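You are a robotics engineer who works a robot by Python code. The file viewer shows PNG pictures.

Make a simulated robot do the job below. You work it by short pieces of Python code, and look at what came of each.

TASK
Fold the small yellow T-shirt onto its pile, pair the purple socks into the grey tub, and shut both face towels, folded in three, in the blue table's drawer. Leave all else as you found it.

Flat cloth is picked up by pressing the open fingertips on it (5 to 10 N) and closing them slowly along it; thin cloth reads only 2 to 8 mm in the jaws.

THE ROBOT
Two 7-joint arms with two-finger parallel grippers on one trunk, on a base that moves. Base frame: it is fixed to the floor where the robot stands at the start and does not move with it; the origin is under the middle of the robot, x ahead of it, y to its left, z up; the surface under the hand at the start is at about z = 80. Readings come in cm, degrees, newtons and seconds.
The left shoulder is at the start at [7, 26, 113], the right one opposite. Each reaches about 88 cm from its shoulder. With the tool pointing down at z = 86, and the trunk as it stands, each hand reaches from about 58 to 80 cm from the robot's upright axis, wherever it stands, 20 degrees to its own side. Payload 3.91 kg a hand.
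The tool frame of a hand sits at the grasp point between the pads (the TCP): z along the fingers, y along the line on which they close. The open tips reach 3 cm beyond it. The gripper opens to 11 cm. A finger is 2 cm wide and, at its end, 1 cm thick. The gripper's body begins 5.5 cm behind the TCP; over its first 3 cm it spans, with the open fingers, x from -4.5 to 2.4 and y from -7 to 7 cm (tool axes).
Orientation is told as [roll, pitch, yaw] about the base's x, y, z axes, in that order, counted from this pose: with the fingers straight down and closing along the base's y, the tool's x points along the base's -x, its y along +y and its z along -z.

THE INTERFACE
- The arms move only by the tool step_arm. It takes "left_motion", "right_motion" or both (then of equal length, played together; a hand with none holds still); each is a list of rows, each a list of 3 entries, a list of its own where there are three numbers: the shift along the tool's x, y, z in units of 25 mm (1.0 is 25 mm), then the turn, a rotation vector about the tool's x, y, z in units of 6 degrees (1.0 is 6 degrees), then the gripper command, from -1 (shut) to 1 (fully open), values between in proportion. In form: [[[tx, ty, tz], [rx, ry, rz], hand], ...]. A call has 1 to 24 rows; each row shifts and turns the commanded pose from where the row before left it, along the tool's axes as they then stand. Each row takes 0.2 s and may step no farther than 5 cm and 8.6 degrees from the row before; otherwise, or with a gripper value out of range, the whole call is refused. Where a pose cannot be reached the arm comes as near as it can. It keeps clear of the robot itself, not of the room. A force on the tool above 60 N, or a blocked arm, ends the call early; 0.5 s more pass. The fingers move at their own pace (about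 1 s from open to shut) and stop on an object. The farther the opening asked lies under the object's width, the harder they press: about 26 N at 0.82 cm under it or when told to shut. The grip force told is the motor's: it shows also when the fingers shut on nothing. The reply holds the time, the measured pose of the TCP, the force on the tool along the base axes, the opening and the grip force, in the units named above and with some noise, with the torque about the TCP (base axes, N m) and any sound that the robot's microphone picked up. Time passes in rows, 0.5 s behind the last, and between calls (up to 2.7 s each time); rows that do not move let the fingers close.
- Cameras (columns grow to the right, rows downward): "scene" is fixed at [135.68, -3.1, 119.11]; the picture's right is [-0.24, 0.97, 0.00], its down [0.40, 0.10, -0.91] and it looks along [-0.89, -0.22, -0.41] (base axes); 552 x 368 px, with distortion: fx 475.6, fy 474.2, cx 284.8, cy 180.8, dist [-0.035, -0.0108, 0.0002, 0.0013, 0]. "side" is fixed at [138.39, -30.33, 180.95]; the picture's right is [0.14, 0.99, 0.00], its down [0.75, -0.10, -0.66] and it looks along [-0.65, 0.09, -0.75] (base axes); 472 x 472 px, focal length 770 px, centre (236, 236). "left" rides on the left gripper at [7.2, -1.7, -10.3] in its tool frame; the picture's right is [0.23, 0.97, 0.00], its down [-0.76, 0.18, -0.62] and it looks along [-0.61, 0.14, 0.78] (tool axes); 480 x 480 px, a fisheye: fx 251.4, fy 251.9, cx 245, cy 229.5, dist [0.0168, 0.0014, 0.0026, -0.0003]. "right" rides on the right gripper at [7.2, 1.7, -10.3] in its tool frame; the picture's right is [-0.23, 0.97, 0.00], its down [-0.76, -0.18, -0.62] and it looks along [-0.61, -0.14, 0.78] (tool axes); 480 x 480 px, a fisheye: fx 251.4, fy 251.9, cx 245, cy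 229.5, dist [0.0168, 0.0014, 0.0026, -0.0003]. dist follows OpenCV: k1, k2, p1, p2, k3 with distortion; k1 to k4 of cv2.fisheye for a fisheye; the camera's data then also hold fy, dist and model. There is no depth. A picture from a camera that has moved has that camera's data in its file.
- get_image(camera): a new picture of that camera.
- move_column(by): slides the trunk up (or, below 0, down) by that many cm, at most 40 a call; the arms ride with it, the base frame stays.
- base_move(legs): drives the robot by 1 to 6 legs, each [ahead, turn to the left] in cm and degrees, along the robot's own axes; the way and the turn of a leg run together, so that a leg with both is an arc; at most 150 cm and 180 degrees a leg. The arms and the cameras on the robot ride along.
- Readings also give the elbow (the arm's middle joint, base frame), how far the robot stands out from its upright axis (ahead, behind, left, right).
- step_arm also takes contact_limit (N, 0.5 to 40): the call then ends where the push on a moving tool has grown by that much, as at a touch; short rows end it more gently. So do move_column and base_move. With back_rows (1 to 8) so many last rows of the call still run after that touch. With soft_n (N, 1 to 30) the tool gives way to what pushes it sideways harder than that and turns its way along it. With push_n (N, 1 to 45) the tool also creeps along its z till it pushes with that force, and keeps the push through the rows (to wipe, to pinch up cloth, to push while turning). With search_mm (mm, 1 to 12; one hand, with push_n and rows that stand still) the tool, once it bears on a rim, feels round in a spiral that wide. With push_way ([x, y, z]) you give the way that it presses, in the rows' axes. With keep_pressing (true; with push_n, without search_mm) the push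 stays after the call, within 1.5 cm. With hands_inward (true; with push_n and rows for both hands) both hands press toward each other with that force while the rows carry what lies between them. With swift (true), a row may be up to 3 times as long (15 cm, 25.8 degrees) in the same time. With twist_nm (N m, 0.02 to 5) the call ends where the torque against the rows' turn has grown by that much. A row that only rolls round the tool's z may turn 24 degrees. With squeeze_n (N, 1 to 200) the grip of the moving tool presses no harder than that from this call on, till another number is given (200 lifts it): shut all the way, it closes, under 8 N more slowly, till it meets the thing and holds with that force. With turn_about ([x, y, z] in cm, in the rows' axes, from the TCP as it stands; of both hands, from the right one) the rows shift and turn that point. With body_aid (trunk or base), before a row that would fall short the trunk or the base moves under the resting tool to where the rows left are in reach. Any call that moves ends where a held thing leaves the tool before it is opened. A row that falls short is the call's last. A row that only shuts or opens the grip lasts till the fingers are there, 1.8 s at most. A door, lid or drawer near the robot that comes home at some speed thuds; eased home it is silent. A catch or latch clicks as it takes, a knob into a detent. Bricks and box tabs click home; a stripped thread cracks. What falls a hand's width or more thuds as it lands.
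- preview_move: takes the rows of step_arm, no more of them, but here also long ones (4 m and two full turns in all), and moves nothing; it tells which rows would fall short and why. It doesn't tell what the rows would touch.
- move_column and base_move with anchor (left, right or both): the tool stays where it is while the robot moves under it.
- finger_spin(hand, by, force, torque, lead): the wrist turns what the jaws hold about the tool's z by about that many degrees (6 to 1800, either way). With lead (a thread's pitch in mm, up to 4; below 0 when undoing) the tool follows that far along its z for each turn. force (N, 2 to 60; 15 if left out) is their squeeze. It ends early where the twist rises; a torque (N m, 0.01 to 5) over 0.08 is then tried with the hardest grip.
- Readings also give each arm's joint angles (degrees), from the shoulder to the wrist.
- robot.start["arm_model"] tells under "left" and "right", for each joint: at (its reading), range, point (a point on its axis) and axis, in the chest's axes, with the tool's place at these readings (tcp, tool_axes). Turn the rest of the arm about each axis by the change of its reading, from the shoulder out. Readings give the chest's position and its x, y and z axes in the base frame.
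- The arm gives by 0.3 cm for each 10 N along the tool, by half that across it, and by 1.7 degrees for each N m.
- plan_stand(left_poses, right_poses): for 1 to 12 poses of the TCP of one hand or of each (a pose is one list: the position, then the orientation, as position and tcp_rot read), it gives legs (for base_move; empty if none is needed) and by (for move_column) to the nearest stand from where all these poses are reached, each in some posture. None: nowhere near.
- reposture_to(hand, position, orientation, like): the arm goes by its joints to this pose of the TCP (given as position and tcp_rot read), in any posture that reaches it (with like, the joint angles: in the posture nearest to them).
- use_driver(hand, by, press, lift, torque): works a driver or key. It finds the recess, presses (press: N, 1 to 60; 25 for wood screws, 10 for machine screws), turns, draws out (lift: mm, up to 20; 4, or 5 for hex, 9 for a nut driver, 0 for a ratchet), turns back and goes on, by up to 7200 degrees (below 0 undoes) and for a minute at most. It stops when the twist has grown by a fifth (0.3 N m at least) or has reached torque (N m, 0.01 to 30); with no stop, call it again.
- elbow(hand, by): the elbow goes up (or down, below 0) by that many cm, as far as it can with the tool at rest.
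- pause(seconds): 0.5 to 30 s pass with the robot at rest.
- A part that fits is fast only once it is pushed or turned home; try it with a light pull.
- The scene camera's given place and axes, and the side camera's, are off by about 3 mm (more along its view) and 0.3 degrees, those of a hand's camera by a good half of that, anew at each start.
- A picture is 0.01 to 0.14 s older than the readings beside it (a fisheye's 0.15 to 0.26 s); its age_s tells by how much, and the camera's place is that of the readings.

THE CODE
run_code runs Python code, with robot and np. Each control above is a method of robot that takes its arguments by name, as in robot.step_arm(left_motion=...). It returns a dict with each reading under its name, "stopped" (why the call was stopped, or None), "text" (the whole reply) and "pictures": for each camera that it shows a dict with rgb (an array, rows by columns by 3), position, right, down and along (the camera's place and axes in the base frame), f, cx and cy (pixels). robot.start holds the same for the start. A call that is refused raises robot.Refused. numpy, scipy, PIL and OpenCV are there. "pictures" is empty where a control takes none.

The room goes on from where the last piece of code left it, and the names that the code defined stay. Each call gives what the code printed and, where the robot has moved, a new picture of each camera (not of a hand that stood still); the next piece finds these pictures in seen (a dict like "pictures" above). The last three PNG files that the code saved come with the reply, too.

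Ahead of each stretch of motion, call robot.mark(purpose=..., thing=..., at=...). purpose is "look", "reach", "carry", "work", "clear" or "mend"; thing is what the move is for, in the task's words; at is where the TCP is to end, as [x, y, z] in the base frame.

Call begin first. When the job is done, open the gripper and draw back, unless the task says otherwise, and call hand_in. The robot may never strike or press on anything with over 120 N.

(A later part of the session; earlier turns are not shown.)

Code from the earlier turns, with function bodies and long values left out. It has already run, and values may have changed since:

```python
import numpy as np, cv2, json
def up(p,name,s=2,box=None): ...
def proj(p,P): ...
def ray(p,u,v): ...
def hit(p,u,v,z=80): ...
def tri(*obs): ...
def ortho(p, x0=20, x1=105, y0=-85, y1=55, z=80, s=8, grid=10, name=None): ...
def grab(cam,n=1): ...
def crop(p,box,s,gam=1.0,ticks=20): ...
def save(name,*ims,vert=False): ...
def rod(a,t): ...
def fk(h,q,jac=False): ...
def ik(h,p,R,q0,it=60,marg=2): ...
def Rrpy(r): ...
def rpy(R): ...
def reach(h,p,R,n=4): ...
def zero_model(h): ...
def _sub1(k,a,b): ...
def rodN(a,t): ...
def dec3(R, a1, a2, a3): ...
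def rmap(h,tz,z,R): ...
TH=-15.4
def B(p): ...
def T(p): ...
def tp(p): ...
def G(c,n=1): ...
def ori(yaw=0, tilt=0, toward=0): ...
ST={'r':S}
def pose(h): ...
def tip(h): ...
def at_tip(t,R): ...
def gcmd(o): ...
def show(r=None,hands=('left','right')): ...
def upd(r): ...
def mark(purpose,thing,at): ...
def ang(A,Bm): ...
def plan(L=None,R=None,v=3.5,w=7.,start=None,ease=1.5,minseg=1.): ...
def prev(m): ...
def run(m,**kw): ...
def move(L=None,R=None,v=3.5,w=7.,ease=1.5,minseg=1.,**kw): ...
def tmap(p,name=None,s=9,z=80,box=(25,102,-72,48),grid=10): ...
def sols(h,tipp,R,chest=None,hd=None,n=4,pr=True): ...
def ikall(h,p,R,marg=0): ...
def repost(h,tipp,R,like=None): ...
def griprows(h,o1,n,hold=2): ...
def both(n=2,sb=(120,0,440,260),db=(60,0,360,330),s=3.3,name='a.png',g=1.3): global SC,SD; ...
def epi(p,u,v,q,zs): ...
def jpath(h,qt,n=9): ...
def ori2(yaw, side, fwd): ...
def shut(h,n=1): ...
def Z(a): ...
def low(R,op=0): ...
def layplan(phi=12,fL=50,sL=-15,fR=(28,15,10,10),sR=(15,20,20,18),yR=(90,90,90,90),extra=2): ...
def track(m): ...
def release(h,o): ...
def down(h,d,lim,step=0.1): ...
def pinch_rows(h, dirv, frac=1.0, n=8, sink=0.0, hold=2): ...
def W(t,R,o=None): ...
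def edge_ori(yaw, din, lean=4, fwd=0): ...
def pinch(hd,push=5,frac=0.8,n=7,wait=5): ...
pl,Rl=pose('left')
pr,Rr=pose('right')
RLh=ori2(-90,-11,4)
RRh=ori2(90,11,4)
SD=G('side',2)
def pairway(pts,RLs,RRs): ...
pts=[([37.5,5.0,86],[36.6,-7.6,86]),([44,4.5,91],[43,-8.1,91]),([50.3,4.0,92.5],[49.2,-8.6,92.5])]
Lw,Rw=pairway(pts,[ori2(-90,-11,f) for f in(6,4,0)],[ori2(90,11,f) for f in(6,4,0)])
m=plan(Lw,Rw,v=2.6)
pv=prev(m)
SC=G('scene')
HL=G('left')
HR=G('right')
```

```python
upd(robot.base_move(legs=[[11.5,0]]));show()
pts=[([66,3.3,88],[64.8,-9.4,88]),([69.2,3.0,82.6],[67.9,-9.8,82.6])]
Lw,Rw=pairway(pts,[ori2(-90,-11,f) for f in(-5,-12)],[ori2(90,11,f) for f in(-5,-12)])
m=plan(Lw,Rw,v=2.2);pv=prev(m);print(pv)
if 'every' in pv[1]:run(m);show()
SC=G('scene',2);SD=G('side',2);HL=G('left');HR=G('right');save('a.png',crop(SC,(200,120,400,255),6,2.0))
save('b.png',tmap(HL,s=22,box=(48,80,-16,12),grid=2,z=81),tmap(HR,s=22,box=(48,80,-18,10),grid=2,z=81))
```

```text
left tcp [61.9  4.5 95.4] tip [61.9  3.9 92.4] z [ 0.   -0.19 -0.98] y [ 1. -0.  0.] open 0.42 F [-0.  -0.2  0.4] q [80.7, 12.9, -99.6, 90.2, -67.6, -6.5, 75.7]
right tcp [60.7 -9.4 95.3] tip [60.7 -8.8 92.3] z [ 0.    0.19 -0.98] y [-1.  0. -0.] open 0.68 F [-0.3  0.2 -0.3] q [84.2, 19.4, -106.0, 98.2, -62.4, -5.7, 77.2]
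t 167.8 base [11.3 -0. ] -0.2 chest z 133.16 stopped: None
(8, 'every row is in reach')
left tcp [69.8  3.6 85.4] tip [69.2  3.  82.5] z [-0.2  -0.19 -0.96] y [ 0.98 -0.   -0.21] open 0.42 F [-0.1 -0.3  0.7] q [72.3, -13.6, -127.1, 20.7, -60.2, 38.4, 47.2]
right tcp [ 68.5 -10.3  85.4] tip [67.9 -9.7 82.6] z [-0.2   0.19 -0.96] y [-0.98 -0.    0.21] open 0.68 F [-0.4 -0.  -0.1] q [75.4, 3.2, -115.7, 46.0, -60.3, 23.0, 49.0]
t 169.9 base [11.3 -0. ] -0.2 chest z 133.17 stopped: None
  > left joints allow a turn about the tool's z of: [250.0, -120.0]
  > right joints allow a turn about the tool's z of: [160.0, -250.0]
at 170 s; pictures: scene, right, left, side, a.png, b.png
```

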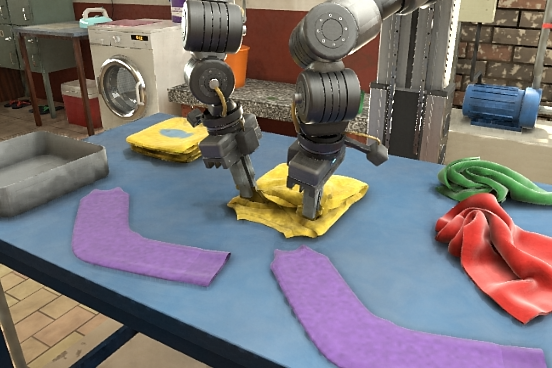

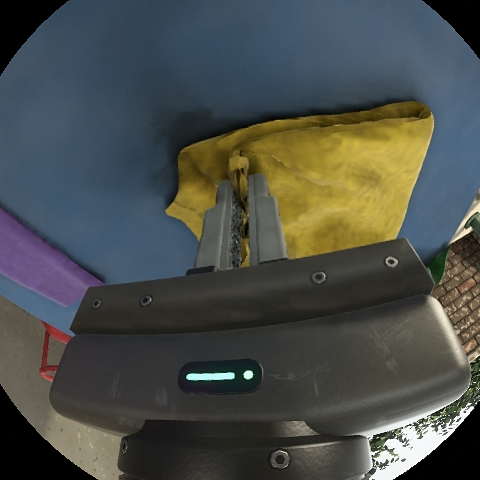

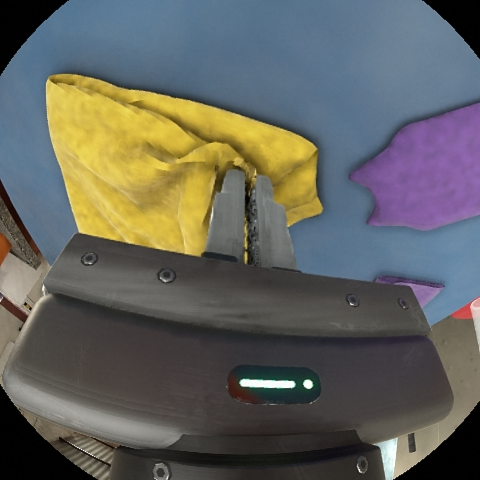

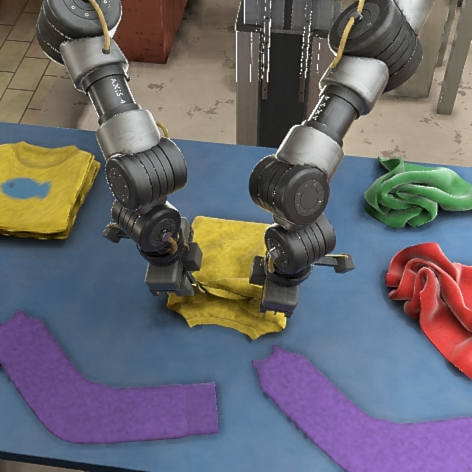

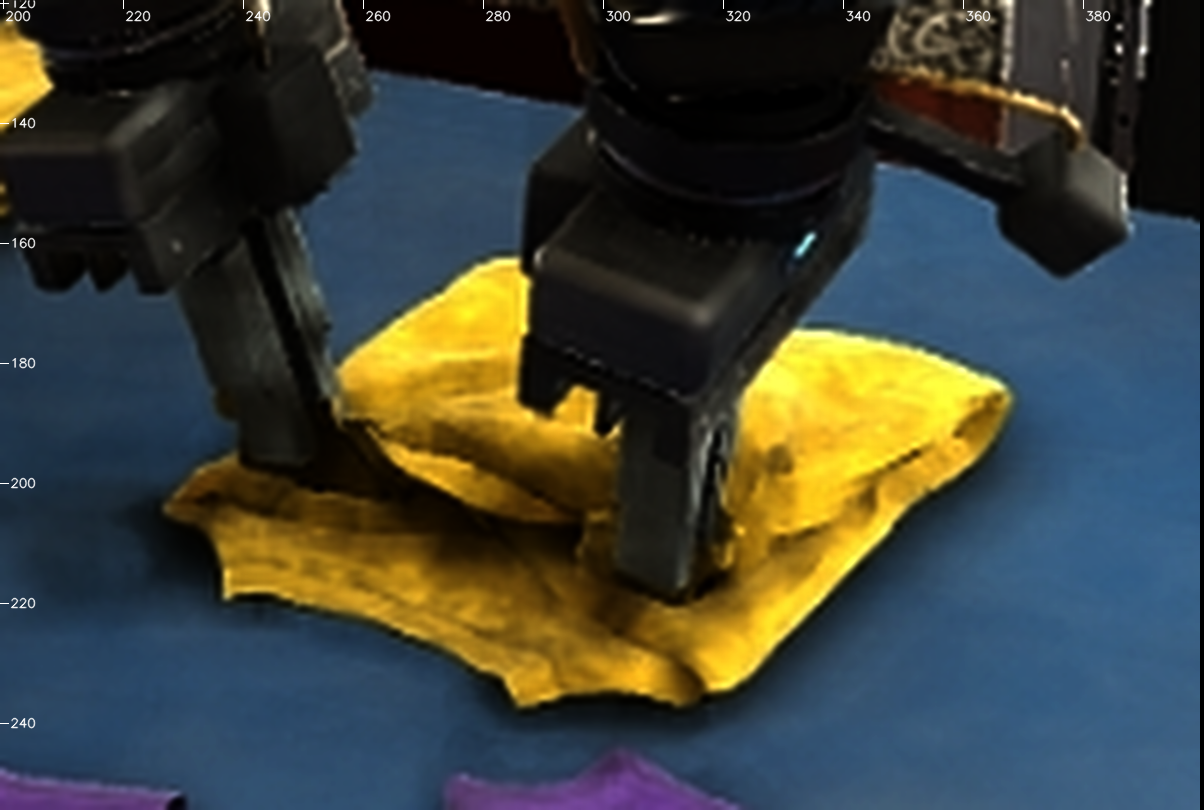

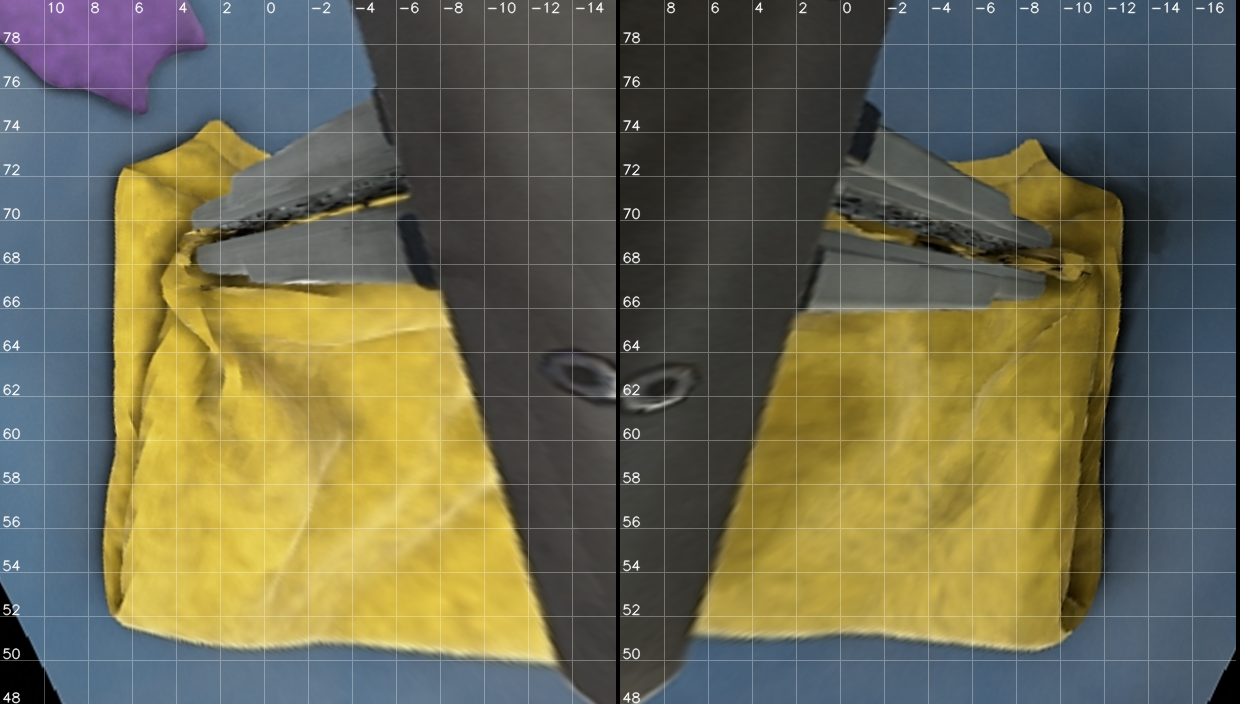

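```python
for tz in(122,128):
  for hd in(-35,-45):
    c=[11.3,0,tz];o=[]
    for t_,f in(([61,-35,105],25),([52,-35,94],28),([42,-35,85.5],30)):
        o.append(int(max(sols('left',t_,ori2(-90,-11,f),c,hd,pr=False)[1],default=-1)))
        o.append(int(max(sols('right',np.array(t_)+[0,-13.5,0],ori2(90,11,f),c,hd,pr=False)[1],default=-1)))
    print(tz,hd,o)
upd(robot.move_column(by=-7,anchor='both'));show()
RLg=ori2(-90,-11,-11);RRg=ori2(90,11,-11)
m=plan([W([70.6,3.6,82.3],RLg)],[W([69.3,-10.0,82.3],RRg)],v=1.2);pv=prev(m);print(pv)
if 'every' in pv[1]:
    run(m)
    m=plan([W([71.0,3.7,82.3],RLg,5.6)],[W([69.7,-10.1,82.3],RRg,5.6)],v=1.2,minseg=2);run(m);show()
SC=G('scene',2);HL=G('left');HR=G('right');save('a.png',crop(SC,(200,150,380,255),6.5,2.0))
save('b.png',crop(HL,(130,70,380,270),3,1.5),crop(HR,(110,70,360,270),3,1.2))
```

```text
122 -35 [14, 32, 6, 37, -1, 33]
122 -45 [18, 26, 12, 37, -1, 42]
128 -35 [15, 35, 5, 39, 8, 39]
128 -45 [20, 26, 11, 40, 2, 42]
left tcp [69.9  3.6 85.5] tip [69.3  3.  82.7] z [-0.2  -0.19 -0.96] y [ 0.98 -0.   -0.21] open 0.42 F [-0.2 -0.1  0.1] q [78.9, -4.9, -105.6, 37.6, -72.8, 20.7, 45.8]
right tcp [ 68.6 -10.3  85.5] tip [68.  -9.8 82.6] z [-0.2   0.19 -0.96] y [-0.98 -0.    0.21] open 0.68 F [-0.1 -0.2 -0.2] q [82.3, 8.1, -110.8, 58.7, -65.4, 20.5, 54.3]
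t 171.5 base [11.3 -0. ] -0.2 chest z 126.39 stopped: None
(3, 'every row is in reach')
left tcp [71.5  4.4 85.1] tip [71.   3.8 82.2] z [-0.18 -0.19 -0.96] y [ 0.98  0.   -0.19] open 5.59 F [ 0.1 -0.2  0. ] q [79.9, -7.0, -113.2, 32.7, -69.2, 27.8, 45.3]
right tcp [ 70.2 -10.6  85.1] tip [ 69.6 -10.1  82.2] z [-0.19  0.19 -0.96] y [-0.98  0.    0.19] open 5.64 F [-0.3 -0.1  0. ] q [82.3, 5.9, -112.8, 52.6, -65.1, 23.3, 51.2]
t 173.6 base [11.3 -0. ] -0.2 chest z 126.15 stopped: None
  > left joints allow a turn about the tool's z of: [250.0, -140.0]
  > right joints allow a turn about the tool's z of: [130.0, -250.0]
at 174 s; pictures: scene, right, left, side, a.png, b.png
```

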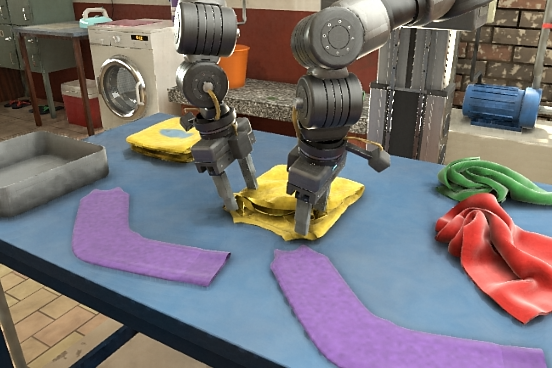

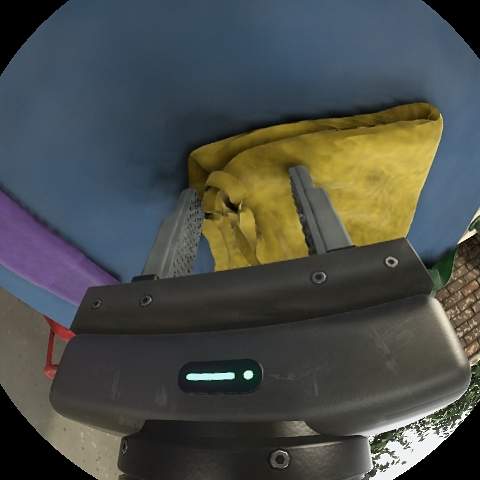

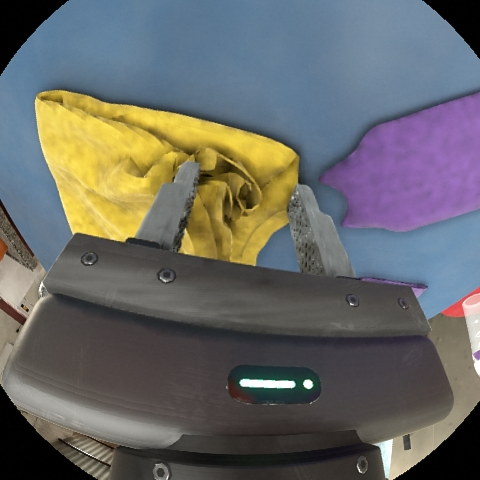

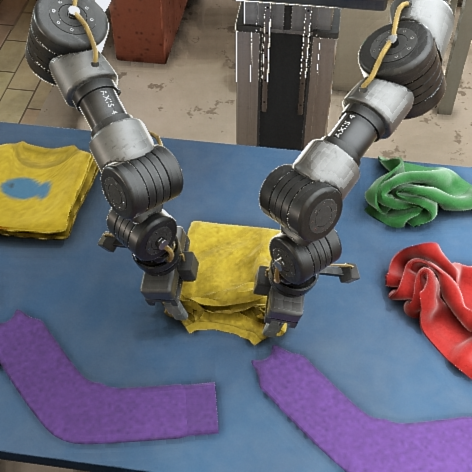

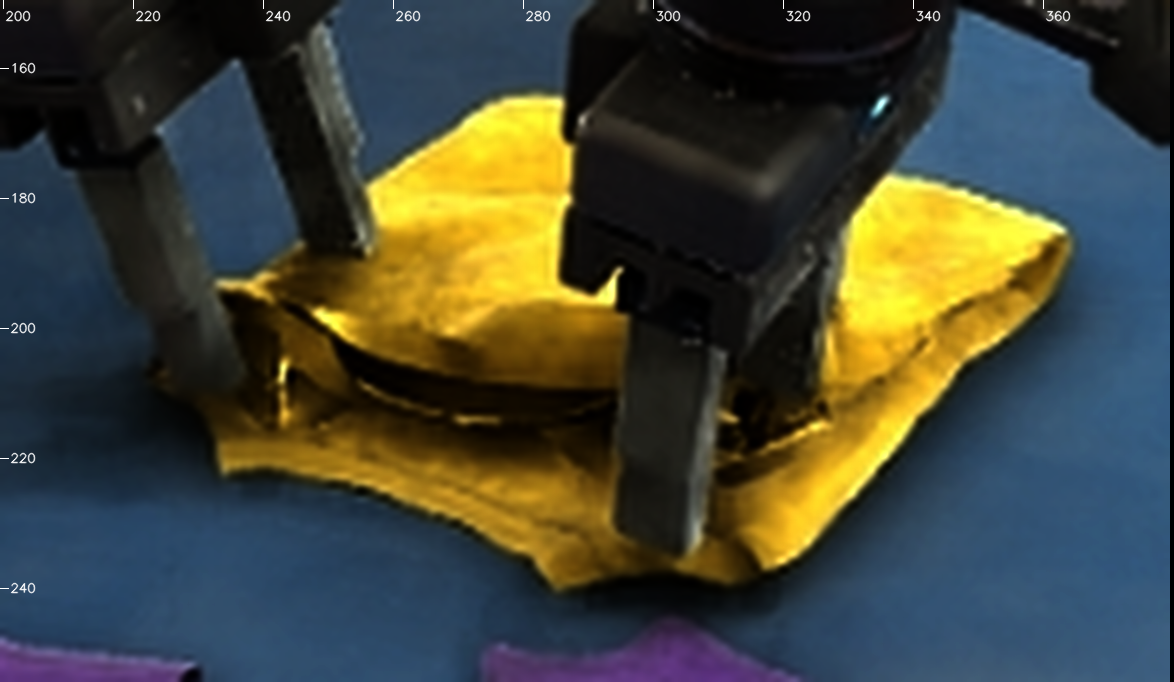

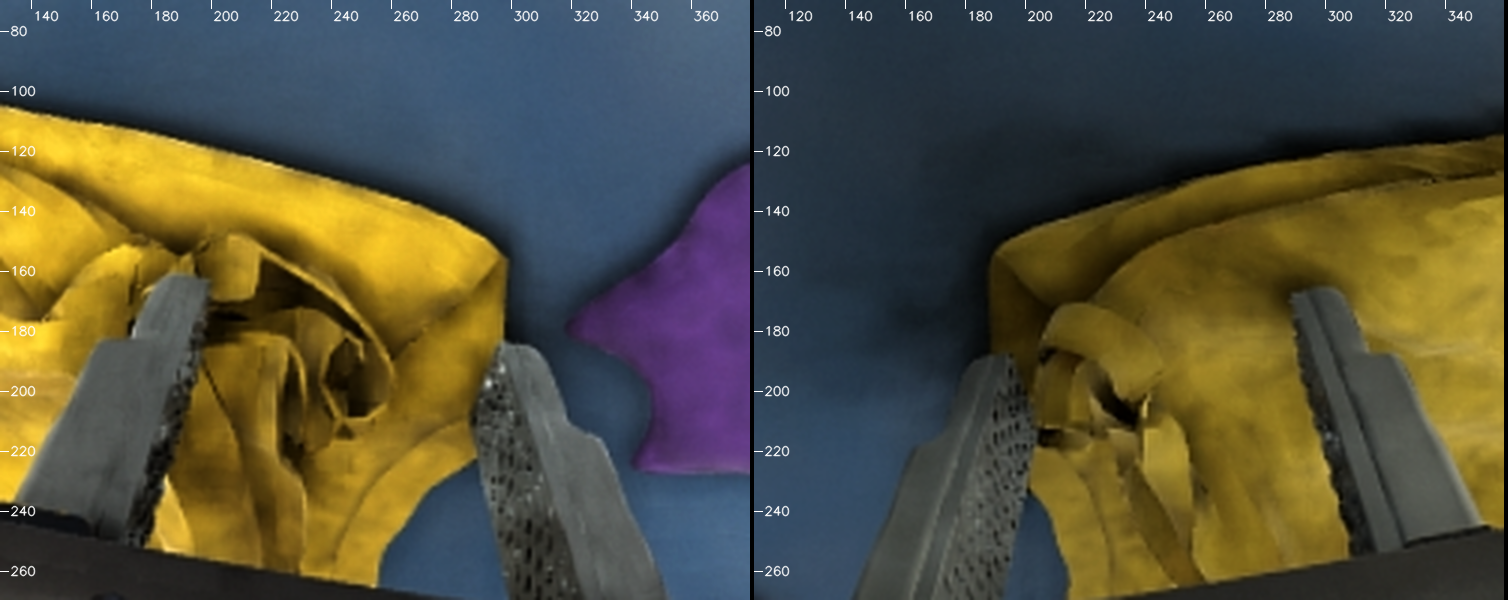

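```python
mark('reach','small yellow T-shirt',[53.5,4,84])
RLf=ori2(-90,-11,0);RRf=ori2(90,11,0)
Lw=[W([71.6,4.4,86.5],RLg,5.6),W([62,4.6,88.5],ori2(-90,-11,-5),5),W([53.5,4.3,86],RLf,4.6)]
Rw=[W([70.2,-10.8,86.5],RRg,5.6),W([61,-10,88.5],ori2(90,11,-5),5),W([53,-9.0,86],RRf,4.6)]
m=plan(Lw,Rw,v=3);pv=prev(m);print(pv)
if 'every' in pv[1]:run(m);show()
SC=G('scene',2);SD=G('side',2);HL=G('left',2);HR=G('right',2);save('a.png',crop(SC,(200,150,380,255),6.5,2.0),crop(SD,(150,200,320,350),4.5,1.4),vert=True)
save('b.png',tmap(HL,s=22,box=(46,78,-16,12),grid=2,z=81.3),tmap(HR,s=22,box=(46,78,-18,10),grid=2,z=81.3))
```

```text
(10, 'every row is in reach')
left tcp [53.6  4.8 88.9] tip [53.6  4.2 86. ] z [-0.   -0.19 -0.98] y [ 1.  0. -0.] open 4.6 F [ 0.1 -0.2  0.5] q [80.2, 15.0, -100.9, 109.8, -69.1, -14.0, 92.2]
right tcp [53.  -9.7 88.9] tip [53.  -9.1 85.9] z [ 0.    0.2  -0.98] y [-1.  0. -0.] open 4.63 F [-0.1 -0.1  0. ] q [82.2, 22.1, -104.6, 115.7, -65.4, -14.6, 90.0]
t 176.0 base [11.3 -0. ] -0.2 chest z 126.35 stopped: None
  > left joints allow a turn about the tool's z of: [270.0, -80.0]
  > right joints allow a turn about the tool's z of: [80.0, -270.0]
at 176 s; pictures: scene, right, left, side, a.png, b.png
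```

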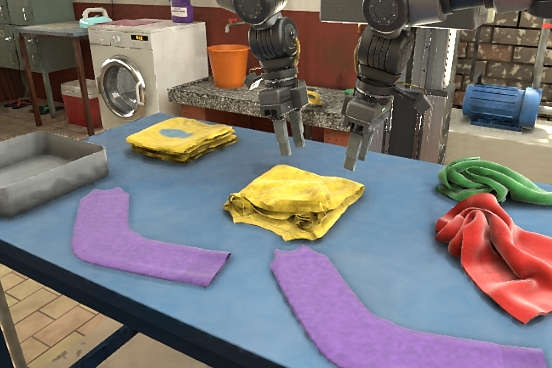

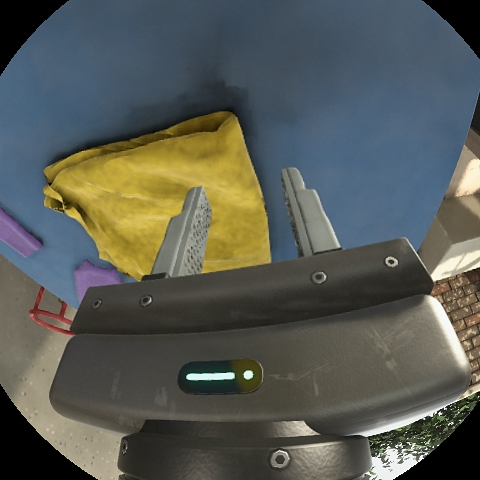

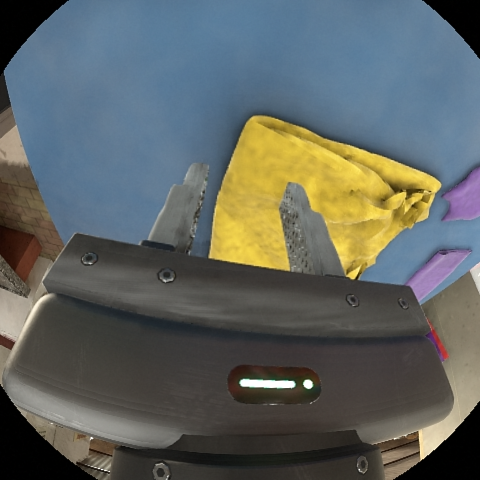

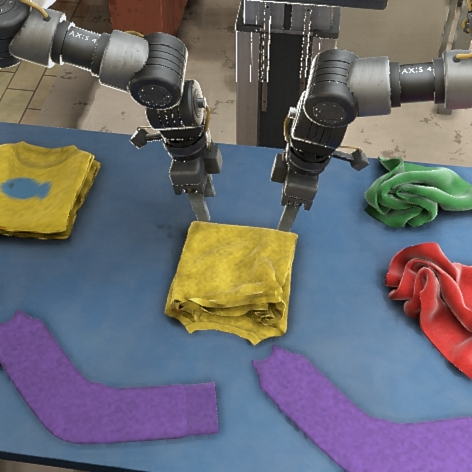

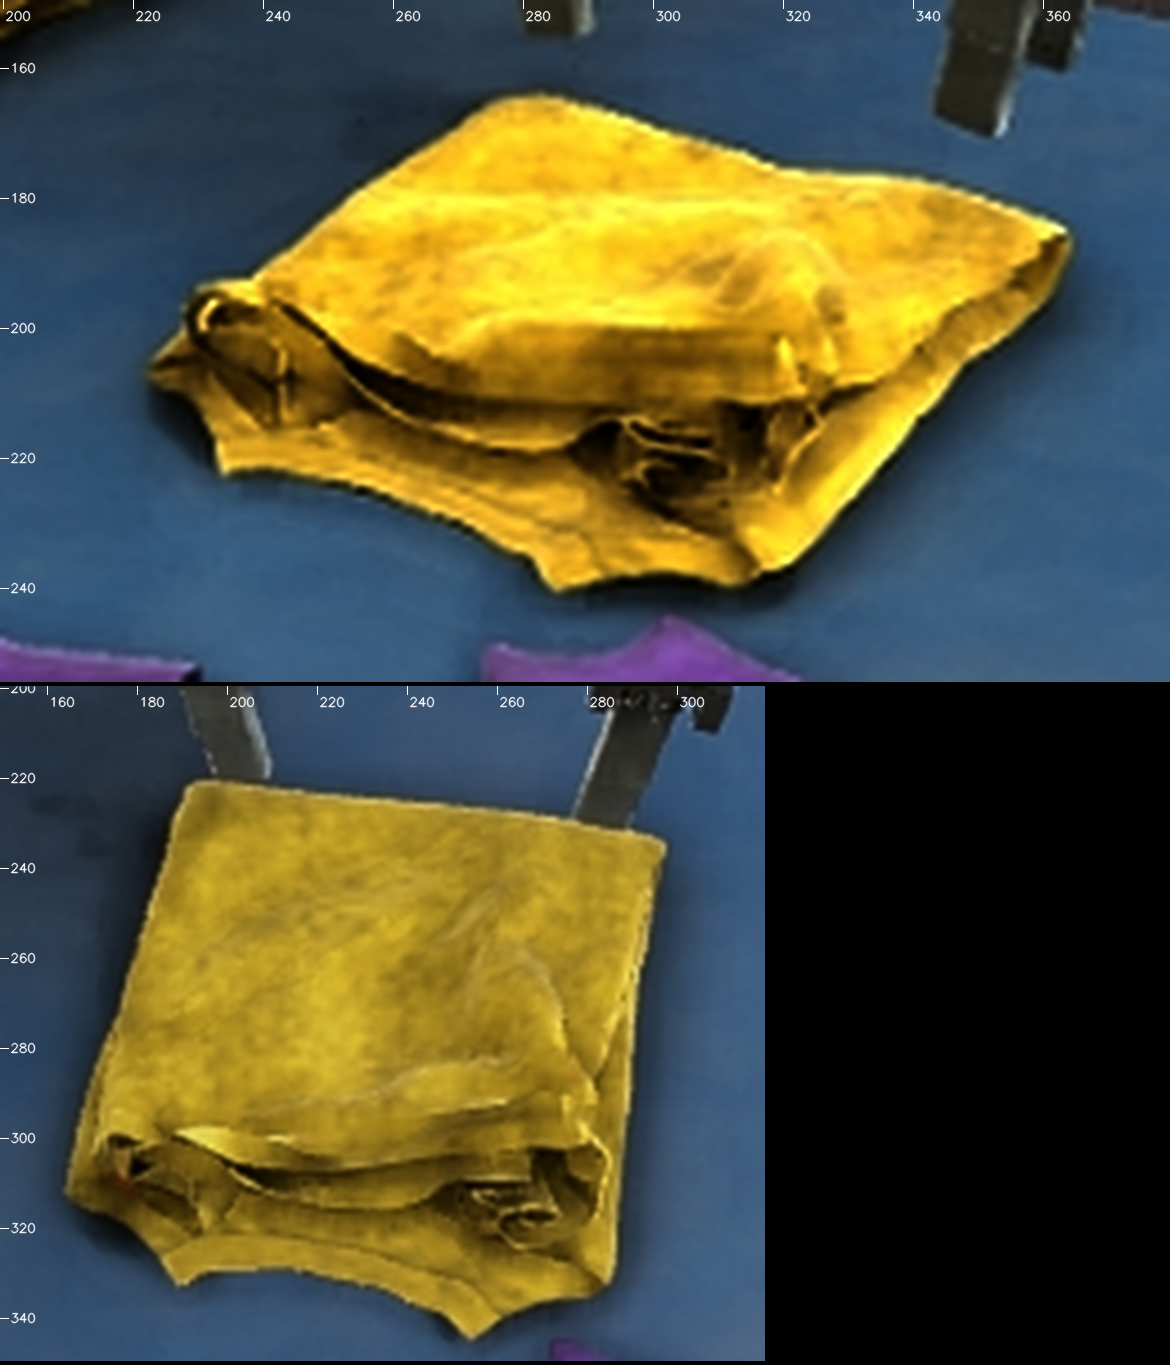

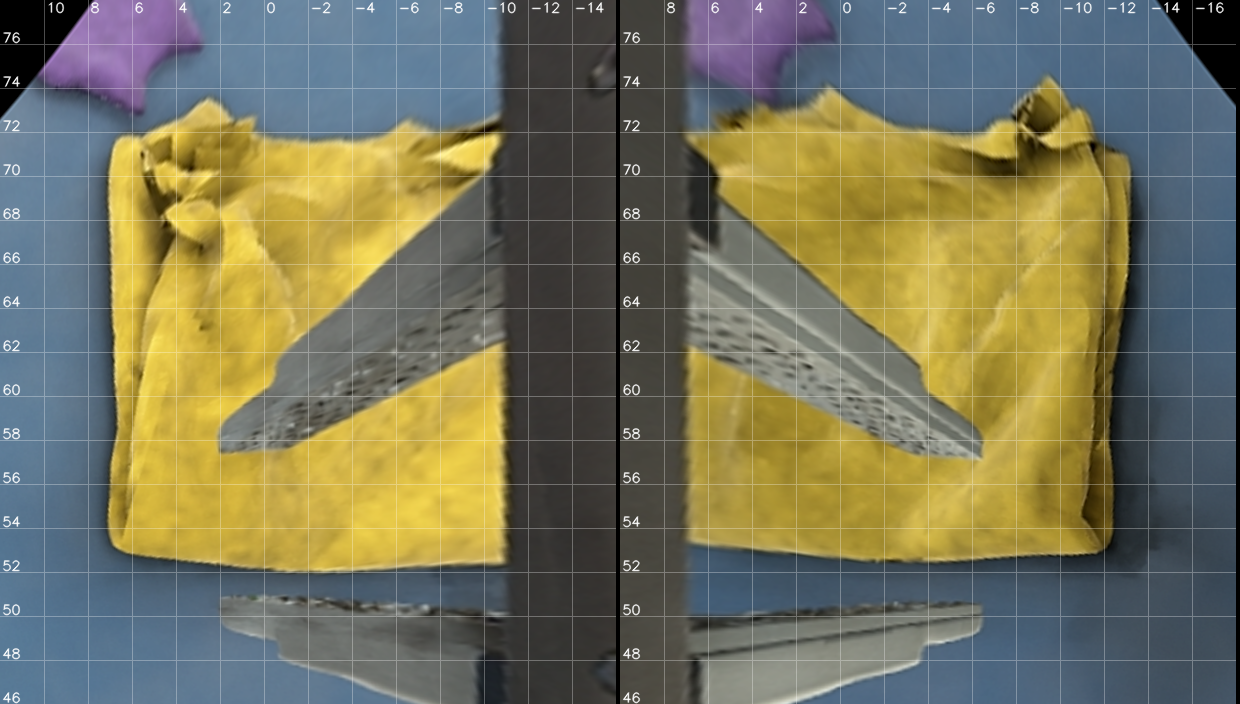

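```python
RLf=ori2(-90,-11,7);RRf=ori2(90,11,7)
m=plan([W([54.25,3.7,81.7],RLf,4.8)],[W([54.3,-9.0,81.7],RRf,4.8)],v=2);print(prev(m));run(m)
mark('carry','small yellow T-shirt',[58,-35,88])
pinch({'left':[1,0,0],'right':[1,0,0]},push=6,frac=0.8)
HL=G('left',1);HR=G('right',1);SC=G('scene');save('b.png',crop(HL,(160,70,360,270),3.5,1.5),crop(HR,(140,70,340,270),3.5,1.3));save('a.png',crop(SC,(200,150,380,255),6.5,2.0))
```

```text
(4, 'every row is in reach')
left tcp [55.5  4.1 83.9] tip [55.9  3.5 81. ] z [ 0.12 -0.19 -0.97] y [ 0.99 -0.01  0.13] open 0.7 F [-0.9 -0.8  3.9] q [75.8, 13.2, -105.3, 104.2, -63.4, -24.6, 85.1]
right tcp [55.7 -9.3 83.8] tip [56.  -8.8 80.8] z [ 0.12  0.19 -0.97] y [-0.99 -0.   -0.12] open 0.73 F [-2.   0.2  5.4] q [76.4, 21.1, -106.7, 108.3, -60.7, -24.5, 80.7]
t 180.8 base [11.3 -0. ] -0.2 chest z 126.16 stopped: None
  > left joints allow a turn about the tool's z of: [270.0, -90.0]
  > right joints allow a turn about the tool's z of: [90.0, -260.0]
at 181 s; pictures: scene, right, left, side, b.png, a.png
```

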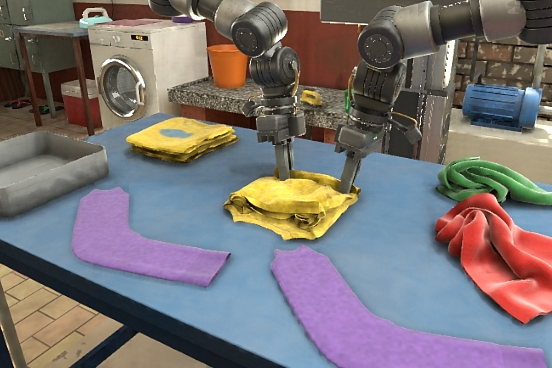

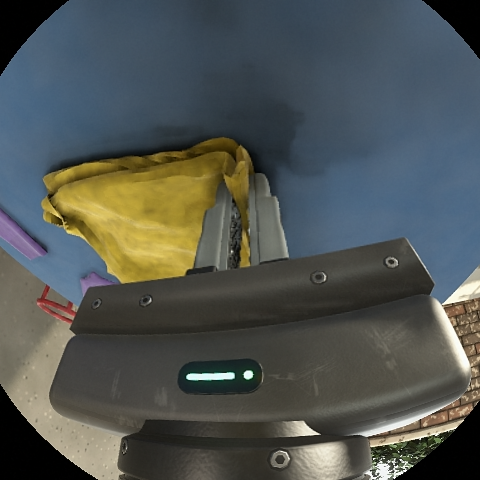

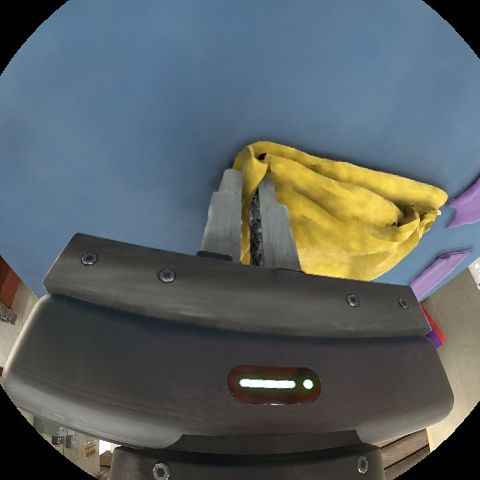

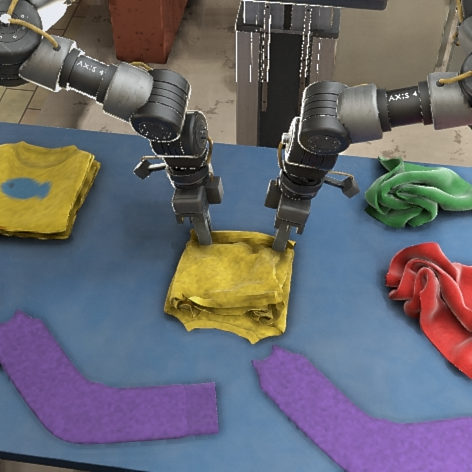

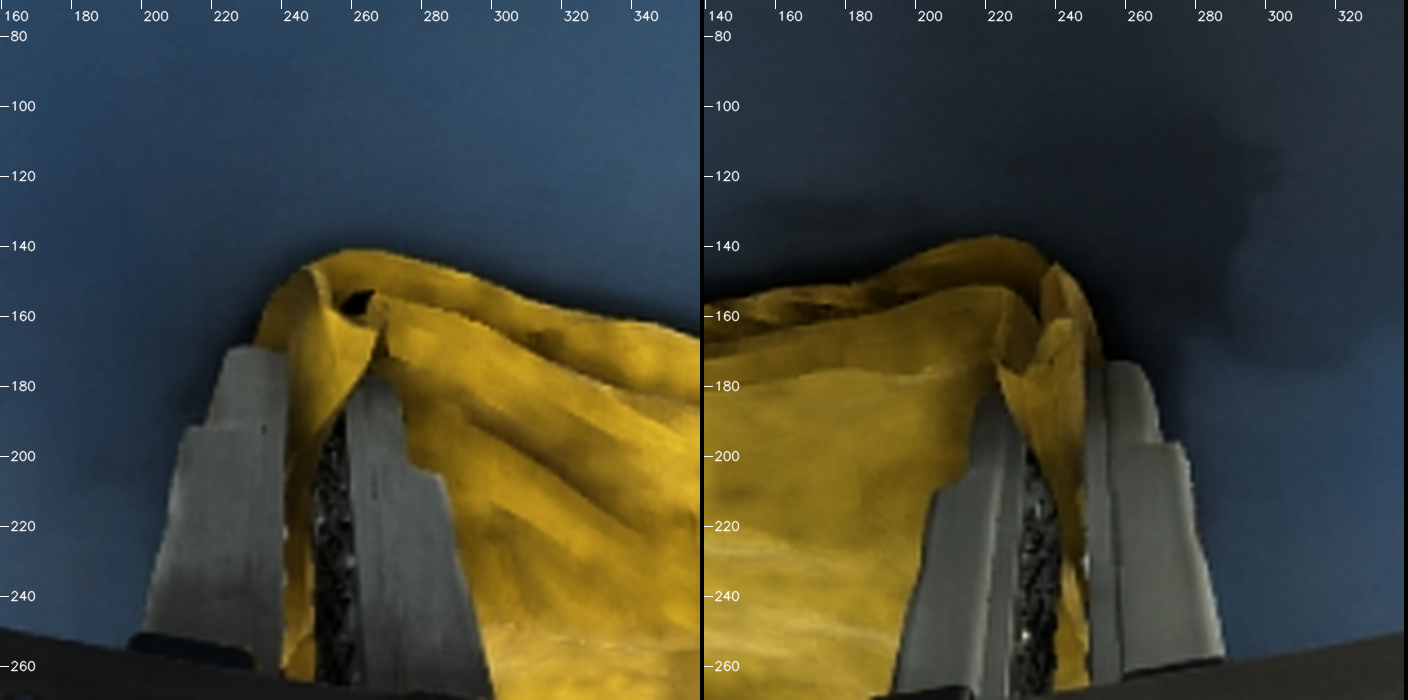

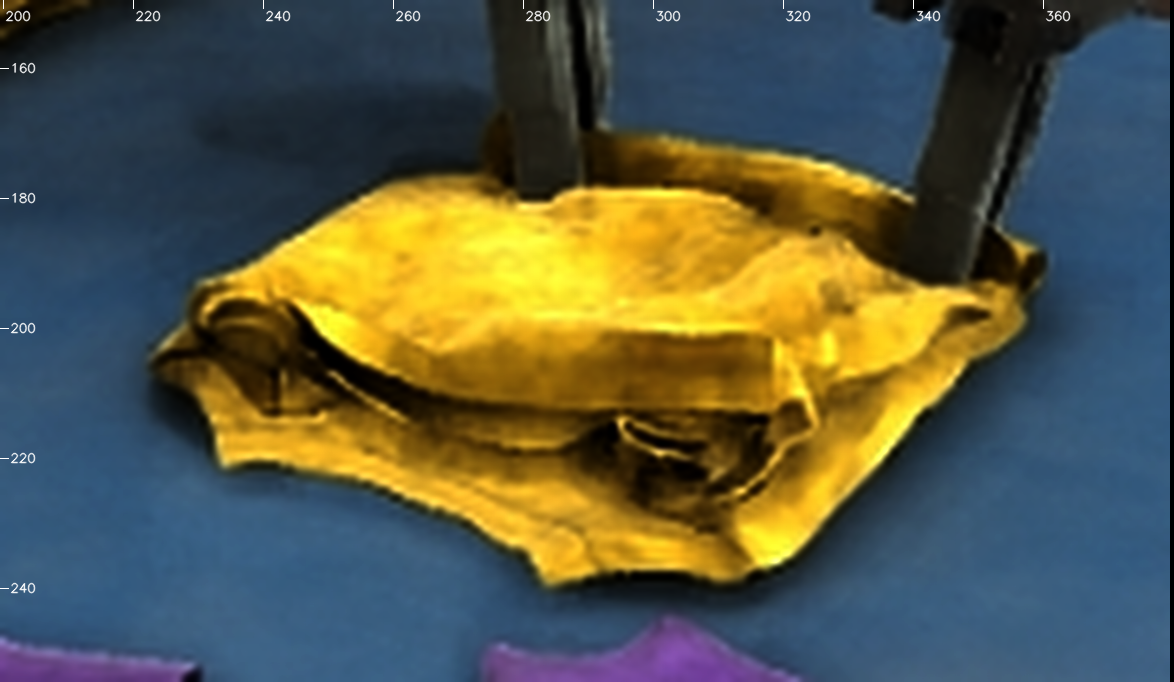

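```python
def basepos():
    b=ST['r']['robot x, y, heading'];return T([b[0],b[1],0]),b[2]-TH
def virt(wps,turn,ahead=0):
    # poses as they must be now, so that after the base's move they are the given ones
    b,hd=basepos();b2=b+Z(hd+turn)@np.array([ahead,0,0]);Zt=Z(-turn)
    return [(b+Zt@(w[0]-b2),Zt@w[1])+tuple(w[2:]) for w in wps]
def pileway(fend=-22,sl=11):
    Lw=[];Rw=[]
    for u,z,f in((37.5,106,0),(39.5,101.5,-2),(47,94.2,-10),(53.5,88,fend*.8),(57.2,84.9,fend)):
        Lw.append(W([u,-41.4+6.2,z],ori2(-90,-sl,f)));Rw.append(W([u,-41.4-6.2,z],ori2(90,sl,f)))
    return Lw,Rw
liftL=[W([57.5,3.5,86.5],ori2(-90,-11,5)),W([62,3.5,96],ori2(-90,-11,3))];liftR=[W([57.5,-8.9,86.5],ori2(90,11,5)),W([62,-8.9,96],ori2(90,11,3))]
for turn in(-40,-48,-55,-62):
    Lw,Rw=pileway();Lv,Rv=virt(Lw,turn),virt(Rw,turn)
    print(turn,[(w[0]).round().tolist() for w in(Lv[0],Rv[0],Lv[-1],Rv[-1])]);print('  ',prev(plan(liftL+Lv,liftR+Rv,v=4,w=8)))
```

```text
-40 [[54.0, -10.0, 109.0], [62.0, -20.0, 109.0], [70.0, 4.0, 88.0], [78.0, -7.0, 88.0]]
   (20, 'right hand would fall short: row 17, 18, 19, 20 (row 17: joint 3 at its end (1 is at the shoulder); short by 1.6 cm and 1.0 degrees; no clear posture reaches the last pose from here; it does with the base 20.0 cm ahead and 0.0 to the left; with body_aid the robot looks for a place from which the rows are in reach)')
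-48 [[55.0, -4.0, 109.0], [65.0, -13.0, 109.0], [68.0, 12.0, 88.0], [79.0, 3.0, 88.0]]
   (20, 'right hand would fall short: row 16, 17, 18, 19, 20 (row 16: joint 3 at its end (1 is at the shoulder); short by 0.7 cm and 1.0 degrees; no clear posture reaches the last pose from here; it does with the base 30.0 cm ahead and 0.0 to the left and the trunk moved by -30.0; with body_aid the robot looks for a place from which the rows are in reach)')
-55 [[55.0, 2.0, 109.0], [66.0, -6.0, 109.0], [67.0, 19.0, 88.0], [78.0, 11.0, 88.0]]
   (21, 'right hand would fall short: row 17, 18, 19, 20, 21 (row 17: joint 2, 3 at its end (1 is at the shoulder); short by 3.6 cm and 3.0 degrees; no clear posture reaches the last pose from here; with body_aid the robot looks for a place from which the rows are in reach)')
-62 [[54.0, 7.0, 109.0], [66.0, 0.0, 109.0], [64.0, 25.0, 88.0], [76.0, 19.0, 88.0]]
   (21, 'right hand would fall short: row 16, 17, 18, 19, 20, 21 (row 16: joint 2, 3 at its end (1 is at the shoulder); short by 3.0 cm and 2.0 degrees; no clear posture reaches the last pose from here; with body_aid the robot looks for a place from which the rows are in reach)')
at 181 s; pictures: scene, side
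```

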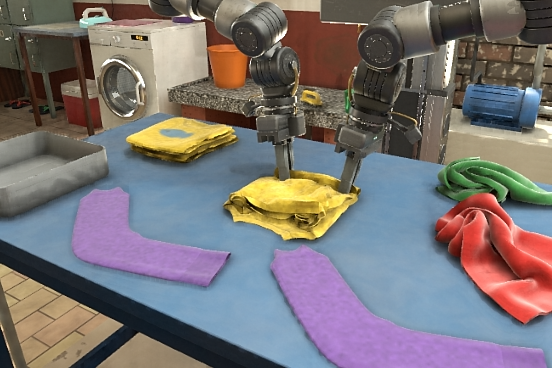

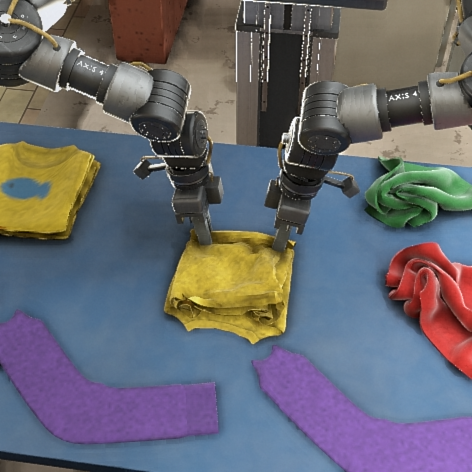

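```python
for turn,ah in((-40,7),(-46,7),(-46,10),(-52,8)):
    Lw,Rw=pileway(-20);Lv,Rv=virt(Lw,turn,ah),virt(Rw,turn,ah)
    print(turn,ah,[(w[0]).round().tolist() for w in(Lv[0],Rv[0],Lv[-1],Rv[-1])]);print('  ',prev(plan(liftL+Lv,liftR+Rv,v=4,w=8)))
```

```text
-40 7 [[47.0, -10.0, 109.0], [55.0, -20.0, 109.0], [62.0, 4.0, 88.0], [71.0, -7.0, 88.0]]
   (22, 'right hand would fall short: row 21, 22 (row 21: joint 3 at its end (1 is at the shoulder); short by 1.9 cm and 2.0 degrees; another posture of the arm reaches the last pose; with body_aid the robot looks for a place from which the rows are in reach)')
-46 7 [[47.0, -5.0, 109.0], [57.0, -15.0, 109.0], [62.0, 10.0, 88.0], [72.0, 0.0, 88.0]]
   (19, 'right hand would fall short: row 17, 18, 19 (row 17: joint 3 at its end (1 is at the shoulder); short by 0.7 cm and 0.0 degrees; the last pose is in reach with the trunk moved by -5.0 cm; with body_aid the robot looks for a place from which the rows are in reach)')
-46 10 [[44.0, -5.0, 109.0], [54.0, -15.0, 109.0], [59.0, 10.0, 88.0], [69.0, 0.0, 88.0]]
   (21, 'left hand would fall short: row 12 (row 12: joint 5, 7 at its end (1 is at the shoulder); short by 0.8 cm and 6.0 degrees; another posture of the arm reaches the last pose; with body_aid the robot looks for a place from which the rows are in reach)\nright hand would fall short: row 20, 21 (row 20: joint 2, 3 at its end (1 is at the shoulder); short by 2.1 cm and 2.0 degrees; another posture of the arm reaches the last pose; with body_aid the robot looks for a place from which the rows are in reach)')
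-52 8 [[47.0, -1.0, 109.0], [57.0, -9.0, 109.0], [59.0, 16.0, 88.0], [70.0, 7.0, 88.0]]
   (20, 'left hand would fall short: row 11, 12 (row 11: joint 5, 7 at its end (1 is at the shoulder); short by 0.8 cm and 3.0 degrees; another posture of the arm reaches the last pose; with body_aid the robot looks for a place from which the rows are in reach)\nright hand would fall short: row 18, 19, 20 (row 18: joint 2, 3 at its end (1 is at the shoulder); short by 3.1 cm and 2.0 degrees; no clear posture reaches the last pose from here; it does with the base 20.0 cm ahead and 0.0 to the left and the trunk moved by -30.0; it does with the tool turned by [16.0, -25.0, -5.0] degrees about the base axes; with body_aid the robot looks for a place from which the rows are in reach)')
at 181 s; pictures: scene, side
```

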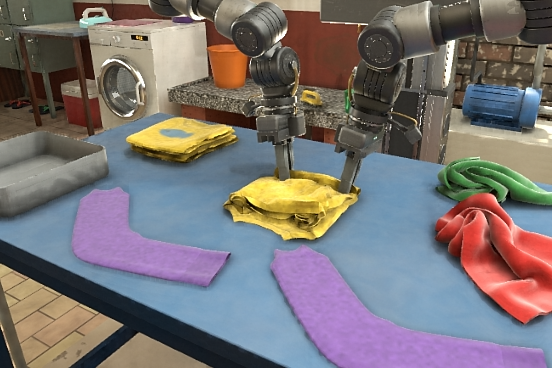

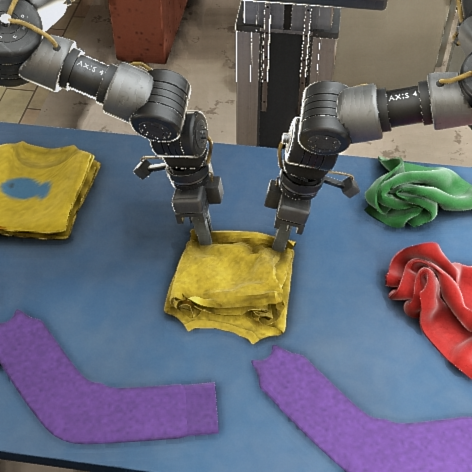

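```python
def pileway(fend=-20,slL=11,slR=11,f0=0):
    Lw=[];Rw=[]
    for u,z,k in((37.5,106,0),(39.5,101.5,.1),(47,94.2,.45),(53.5,88,.8),(57.2,84.9,1)):
        f=f0+(fend-f0)*k
        Lw.append(W([u,-41.4+6.2,z],ori2(-90,-slL,f)));Rw.append(W([u,-41.4-6.2,z],ori2(90,slR,f)))
    return Lw,Rw
for turn,ah in((-30,8),(-36,4),(-36,9),(-44,3),(-44,7)):
  for fe,sL,sR in((-18,20,4),(-10,14,10),(-15,14,18)):
    Lw,Rw=pileway(fe,sL,sR);Lv,Rv=virt(Lw,turn,ah),virt(Rw,turn,ah)
    print(turn,ah,fe,sL,sR,prev(plan(liftL+Lv,liftR+Rv,v=4,w=8))[1][:150])
```

```text
-30 8 -18 20 4 every row is in reach
-30 8 -10 14 10 every row is in reach
-30 8 -15 14 18 every row is in reach
-36 4 -18 20 4 right hand would fall short: row 21, 22 (row 21: joint 3 at its end (1 is at the shoulder); short by 1.3 cm and 1.0 degrees; another posture of the ar
-36 4 -10 14 10 every row is in reach
-36 4 -15 14 18 right hand would fall short: row 21, 22 (row 21: joint 3 at its end (1 is at the shoulder); short by 1.3 cm and 1.0 degrees; another posture of the ar
-36 9 -18 20 4 every row is in reach
-36 9 -10 14 10 every row is in reach
-36 9 -15 14 18 every row is in reach
-44 3 -18 20 4 right hand would fall short: row 17, 18, 19 (row 17: joint 3 at its end (1 is at the shoulder); short by 1.7 cm and 1.0 degrees; the last pose is in r
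-44 3 -10 14 10 right hand would fall short: row 18, 19 (row 18: joint 3 at its end (1 is at the shoulder); short by 2.7 cm and 1.0 degrees; another posture of the ar
-44 3 -15 14 18 right hand would fall short: row 17, 18, 19 (row 17: joint 3 at its end (1 is at the shoulder); short by 2.1 cm and 1.0 degrees; the last pose is in r
-44 7 -18 20 4 left hand would fall short: row 11 (row 11: joint 5, 7 at its end (1 is at the shoulder); short by 0.5 cm and 2.0 degrees; another posture of the arm 
-44 7 -10 14 10 right hand would fall short: row 20 (row 20: joint 3 at its end (1 is at the shoulder); short by 0.4 cm and 0.0 degrees; another posture of the arm re
-44 7 -15 14 18 right hand would fall short: row 19, 20 (row 19: joint 3 at its end (1 is at the shoulder); short by 2.2 cm and 1.0 degrees; another posture of the ar
at 181 s; pictures: scene, side
```

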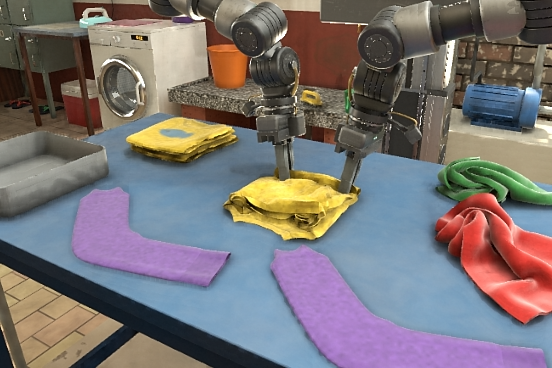

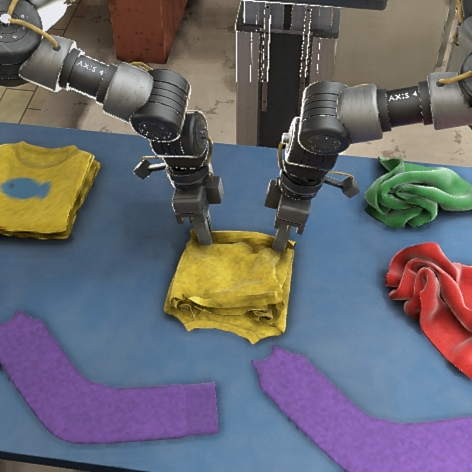

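```python
def arcend(ahead,turn):
    b,hd=basepos();a=np.radians(turn);ch=ahead*(np.sin(a/2)/(a/2) if abs(a)>1e-6 else 1)
    return b+Z(hd+turn/2)@np.array([ch,0,0])
def virtarc(wps,ahead,turn):
    b,hd=basepos();b2=arcend(ahead,turn);Zt=Z(-turn)
    return [(b+Zt@(w[0]-b2),Zt@w[1])+tuple(w[2:]) for w in wps]
Lw,Rw=pileway(-18,16,10);Lv,Rv=virtarc(Lw,9,-33),virtarc(Rw,9,-33)
pv=prev(plan(liftL+Lv,liftR+Rv,v=4,w=8));print(pv)
if 'every' in pv[1]:
    cl=lambda w:(w[0]+[0,0,1],w[1])
    midL=((liftL[1][0]*.6+Lv[0][0]*.4)*[1,1,0]+[0,0,107],ori2(-80,-13,1));midR=((liftR[1][0]*.6+Rv[0][0]*.4)*[1,1,0]+[0,0,107],ori2(100,11,1))
    m=plan(liftL+[midL,cl(Lv[0])],liftR+[midR,cl(Rv[0])],v=2.4,w=5,ease=2);t=track(m);print(np.linalg.norm(t['left']-t['right'],axis=1).round(1),prev(m));run(m);show()
SC=G('scene');SD=G('side');HL=G('left');HR=G('right')
save('a.png',crop(SC,(200,0,420,180),4,1.6),crop(SD,(100,0,330,230),3.2,1.2))
```

```text
(24, 'every row is in reach')
[12.3 12.3 12.4 12.4 12.4 12.4 12.4 12.4 12.3 12.2 12.1 12.  11.9 11.9
 11.9 11.9 11.9 12.  12.1 12.2 12.4 12.4] (22, 'every row is in reach')
left tcp [ 43.8 -17.  109.7] tip [ 44.3 -17.7 106.8] z [ 0.15 -0.23 -0.96] y [ 0.84  0.55 -0.  ] open 0.68 F [0.3 0.2 0. ] q [114.2, -20.5, -90.6, 106.6, -69.6, 3.6, 164.0]
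right tcp [ 51.1 -28.6 109.7] tip [ 50.8 -28.1 106.7] z [-0.09  0.14 -0.99] y [-0.84 -0.54 -0.  ] open 0.7 F [-0.3 -0.1 -0.3] q [122.3, 50.0, -113.1, 130.6, -70.9, 23.4, 47.9]
t 185.9 base [11.3 -0. ] -0.2 chest z 126.16 stopped: None
  > left joints allow a turn about the tool's z of: [90.0, -10.0]
  > right joints allow a turn about the tool's z of: [120.0, -220.0]
at 186 s; pictures: scene, right, left, side, a.png
```

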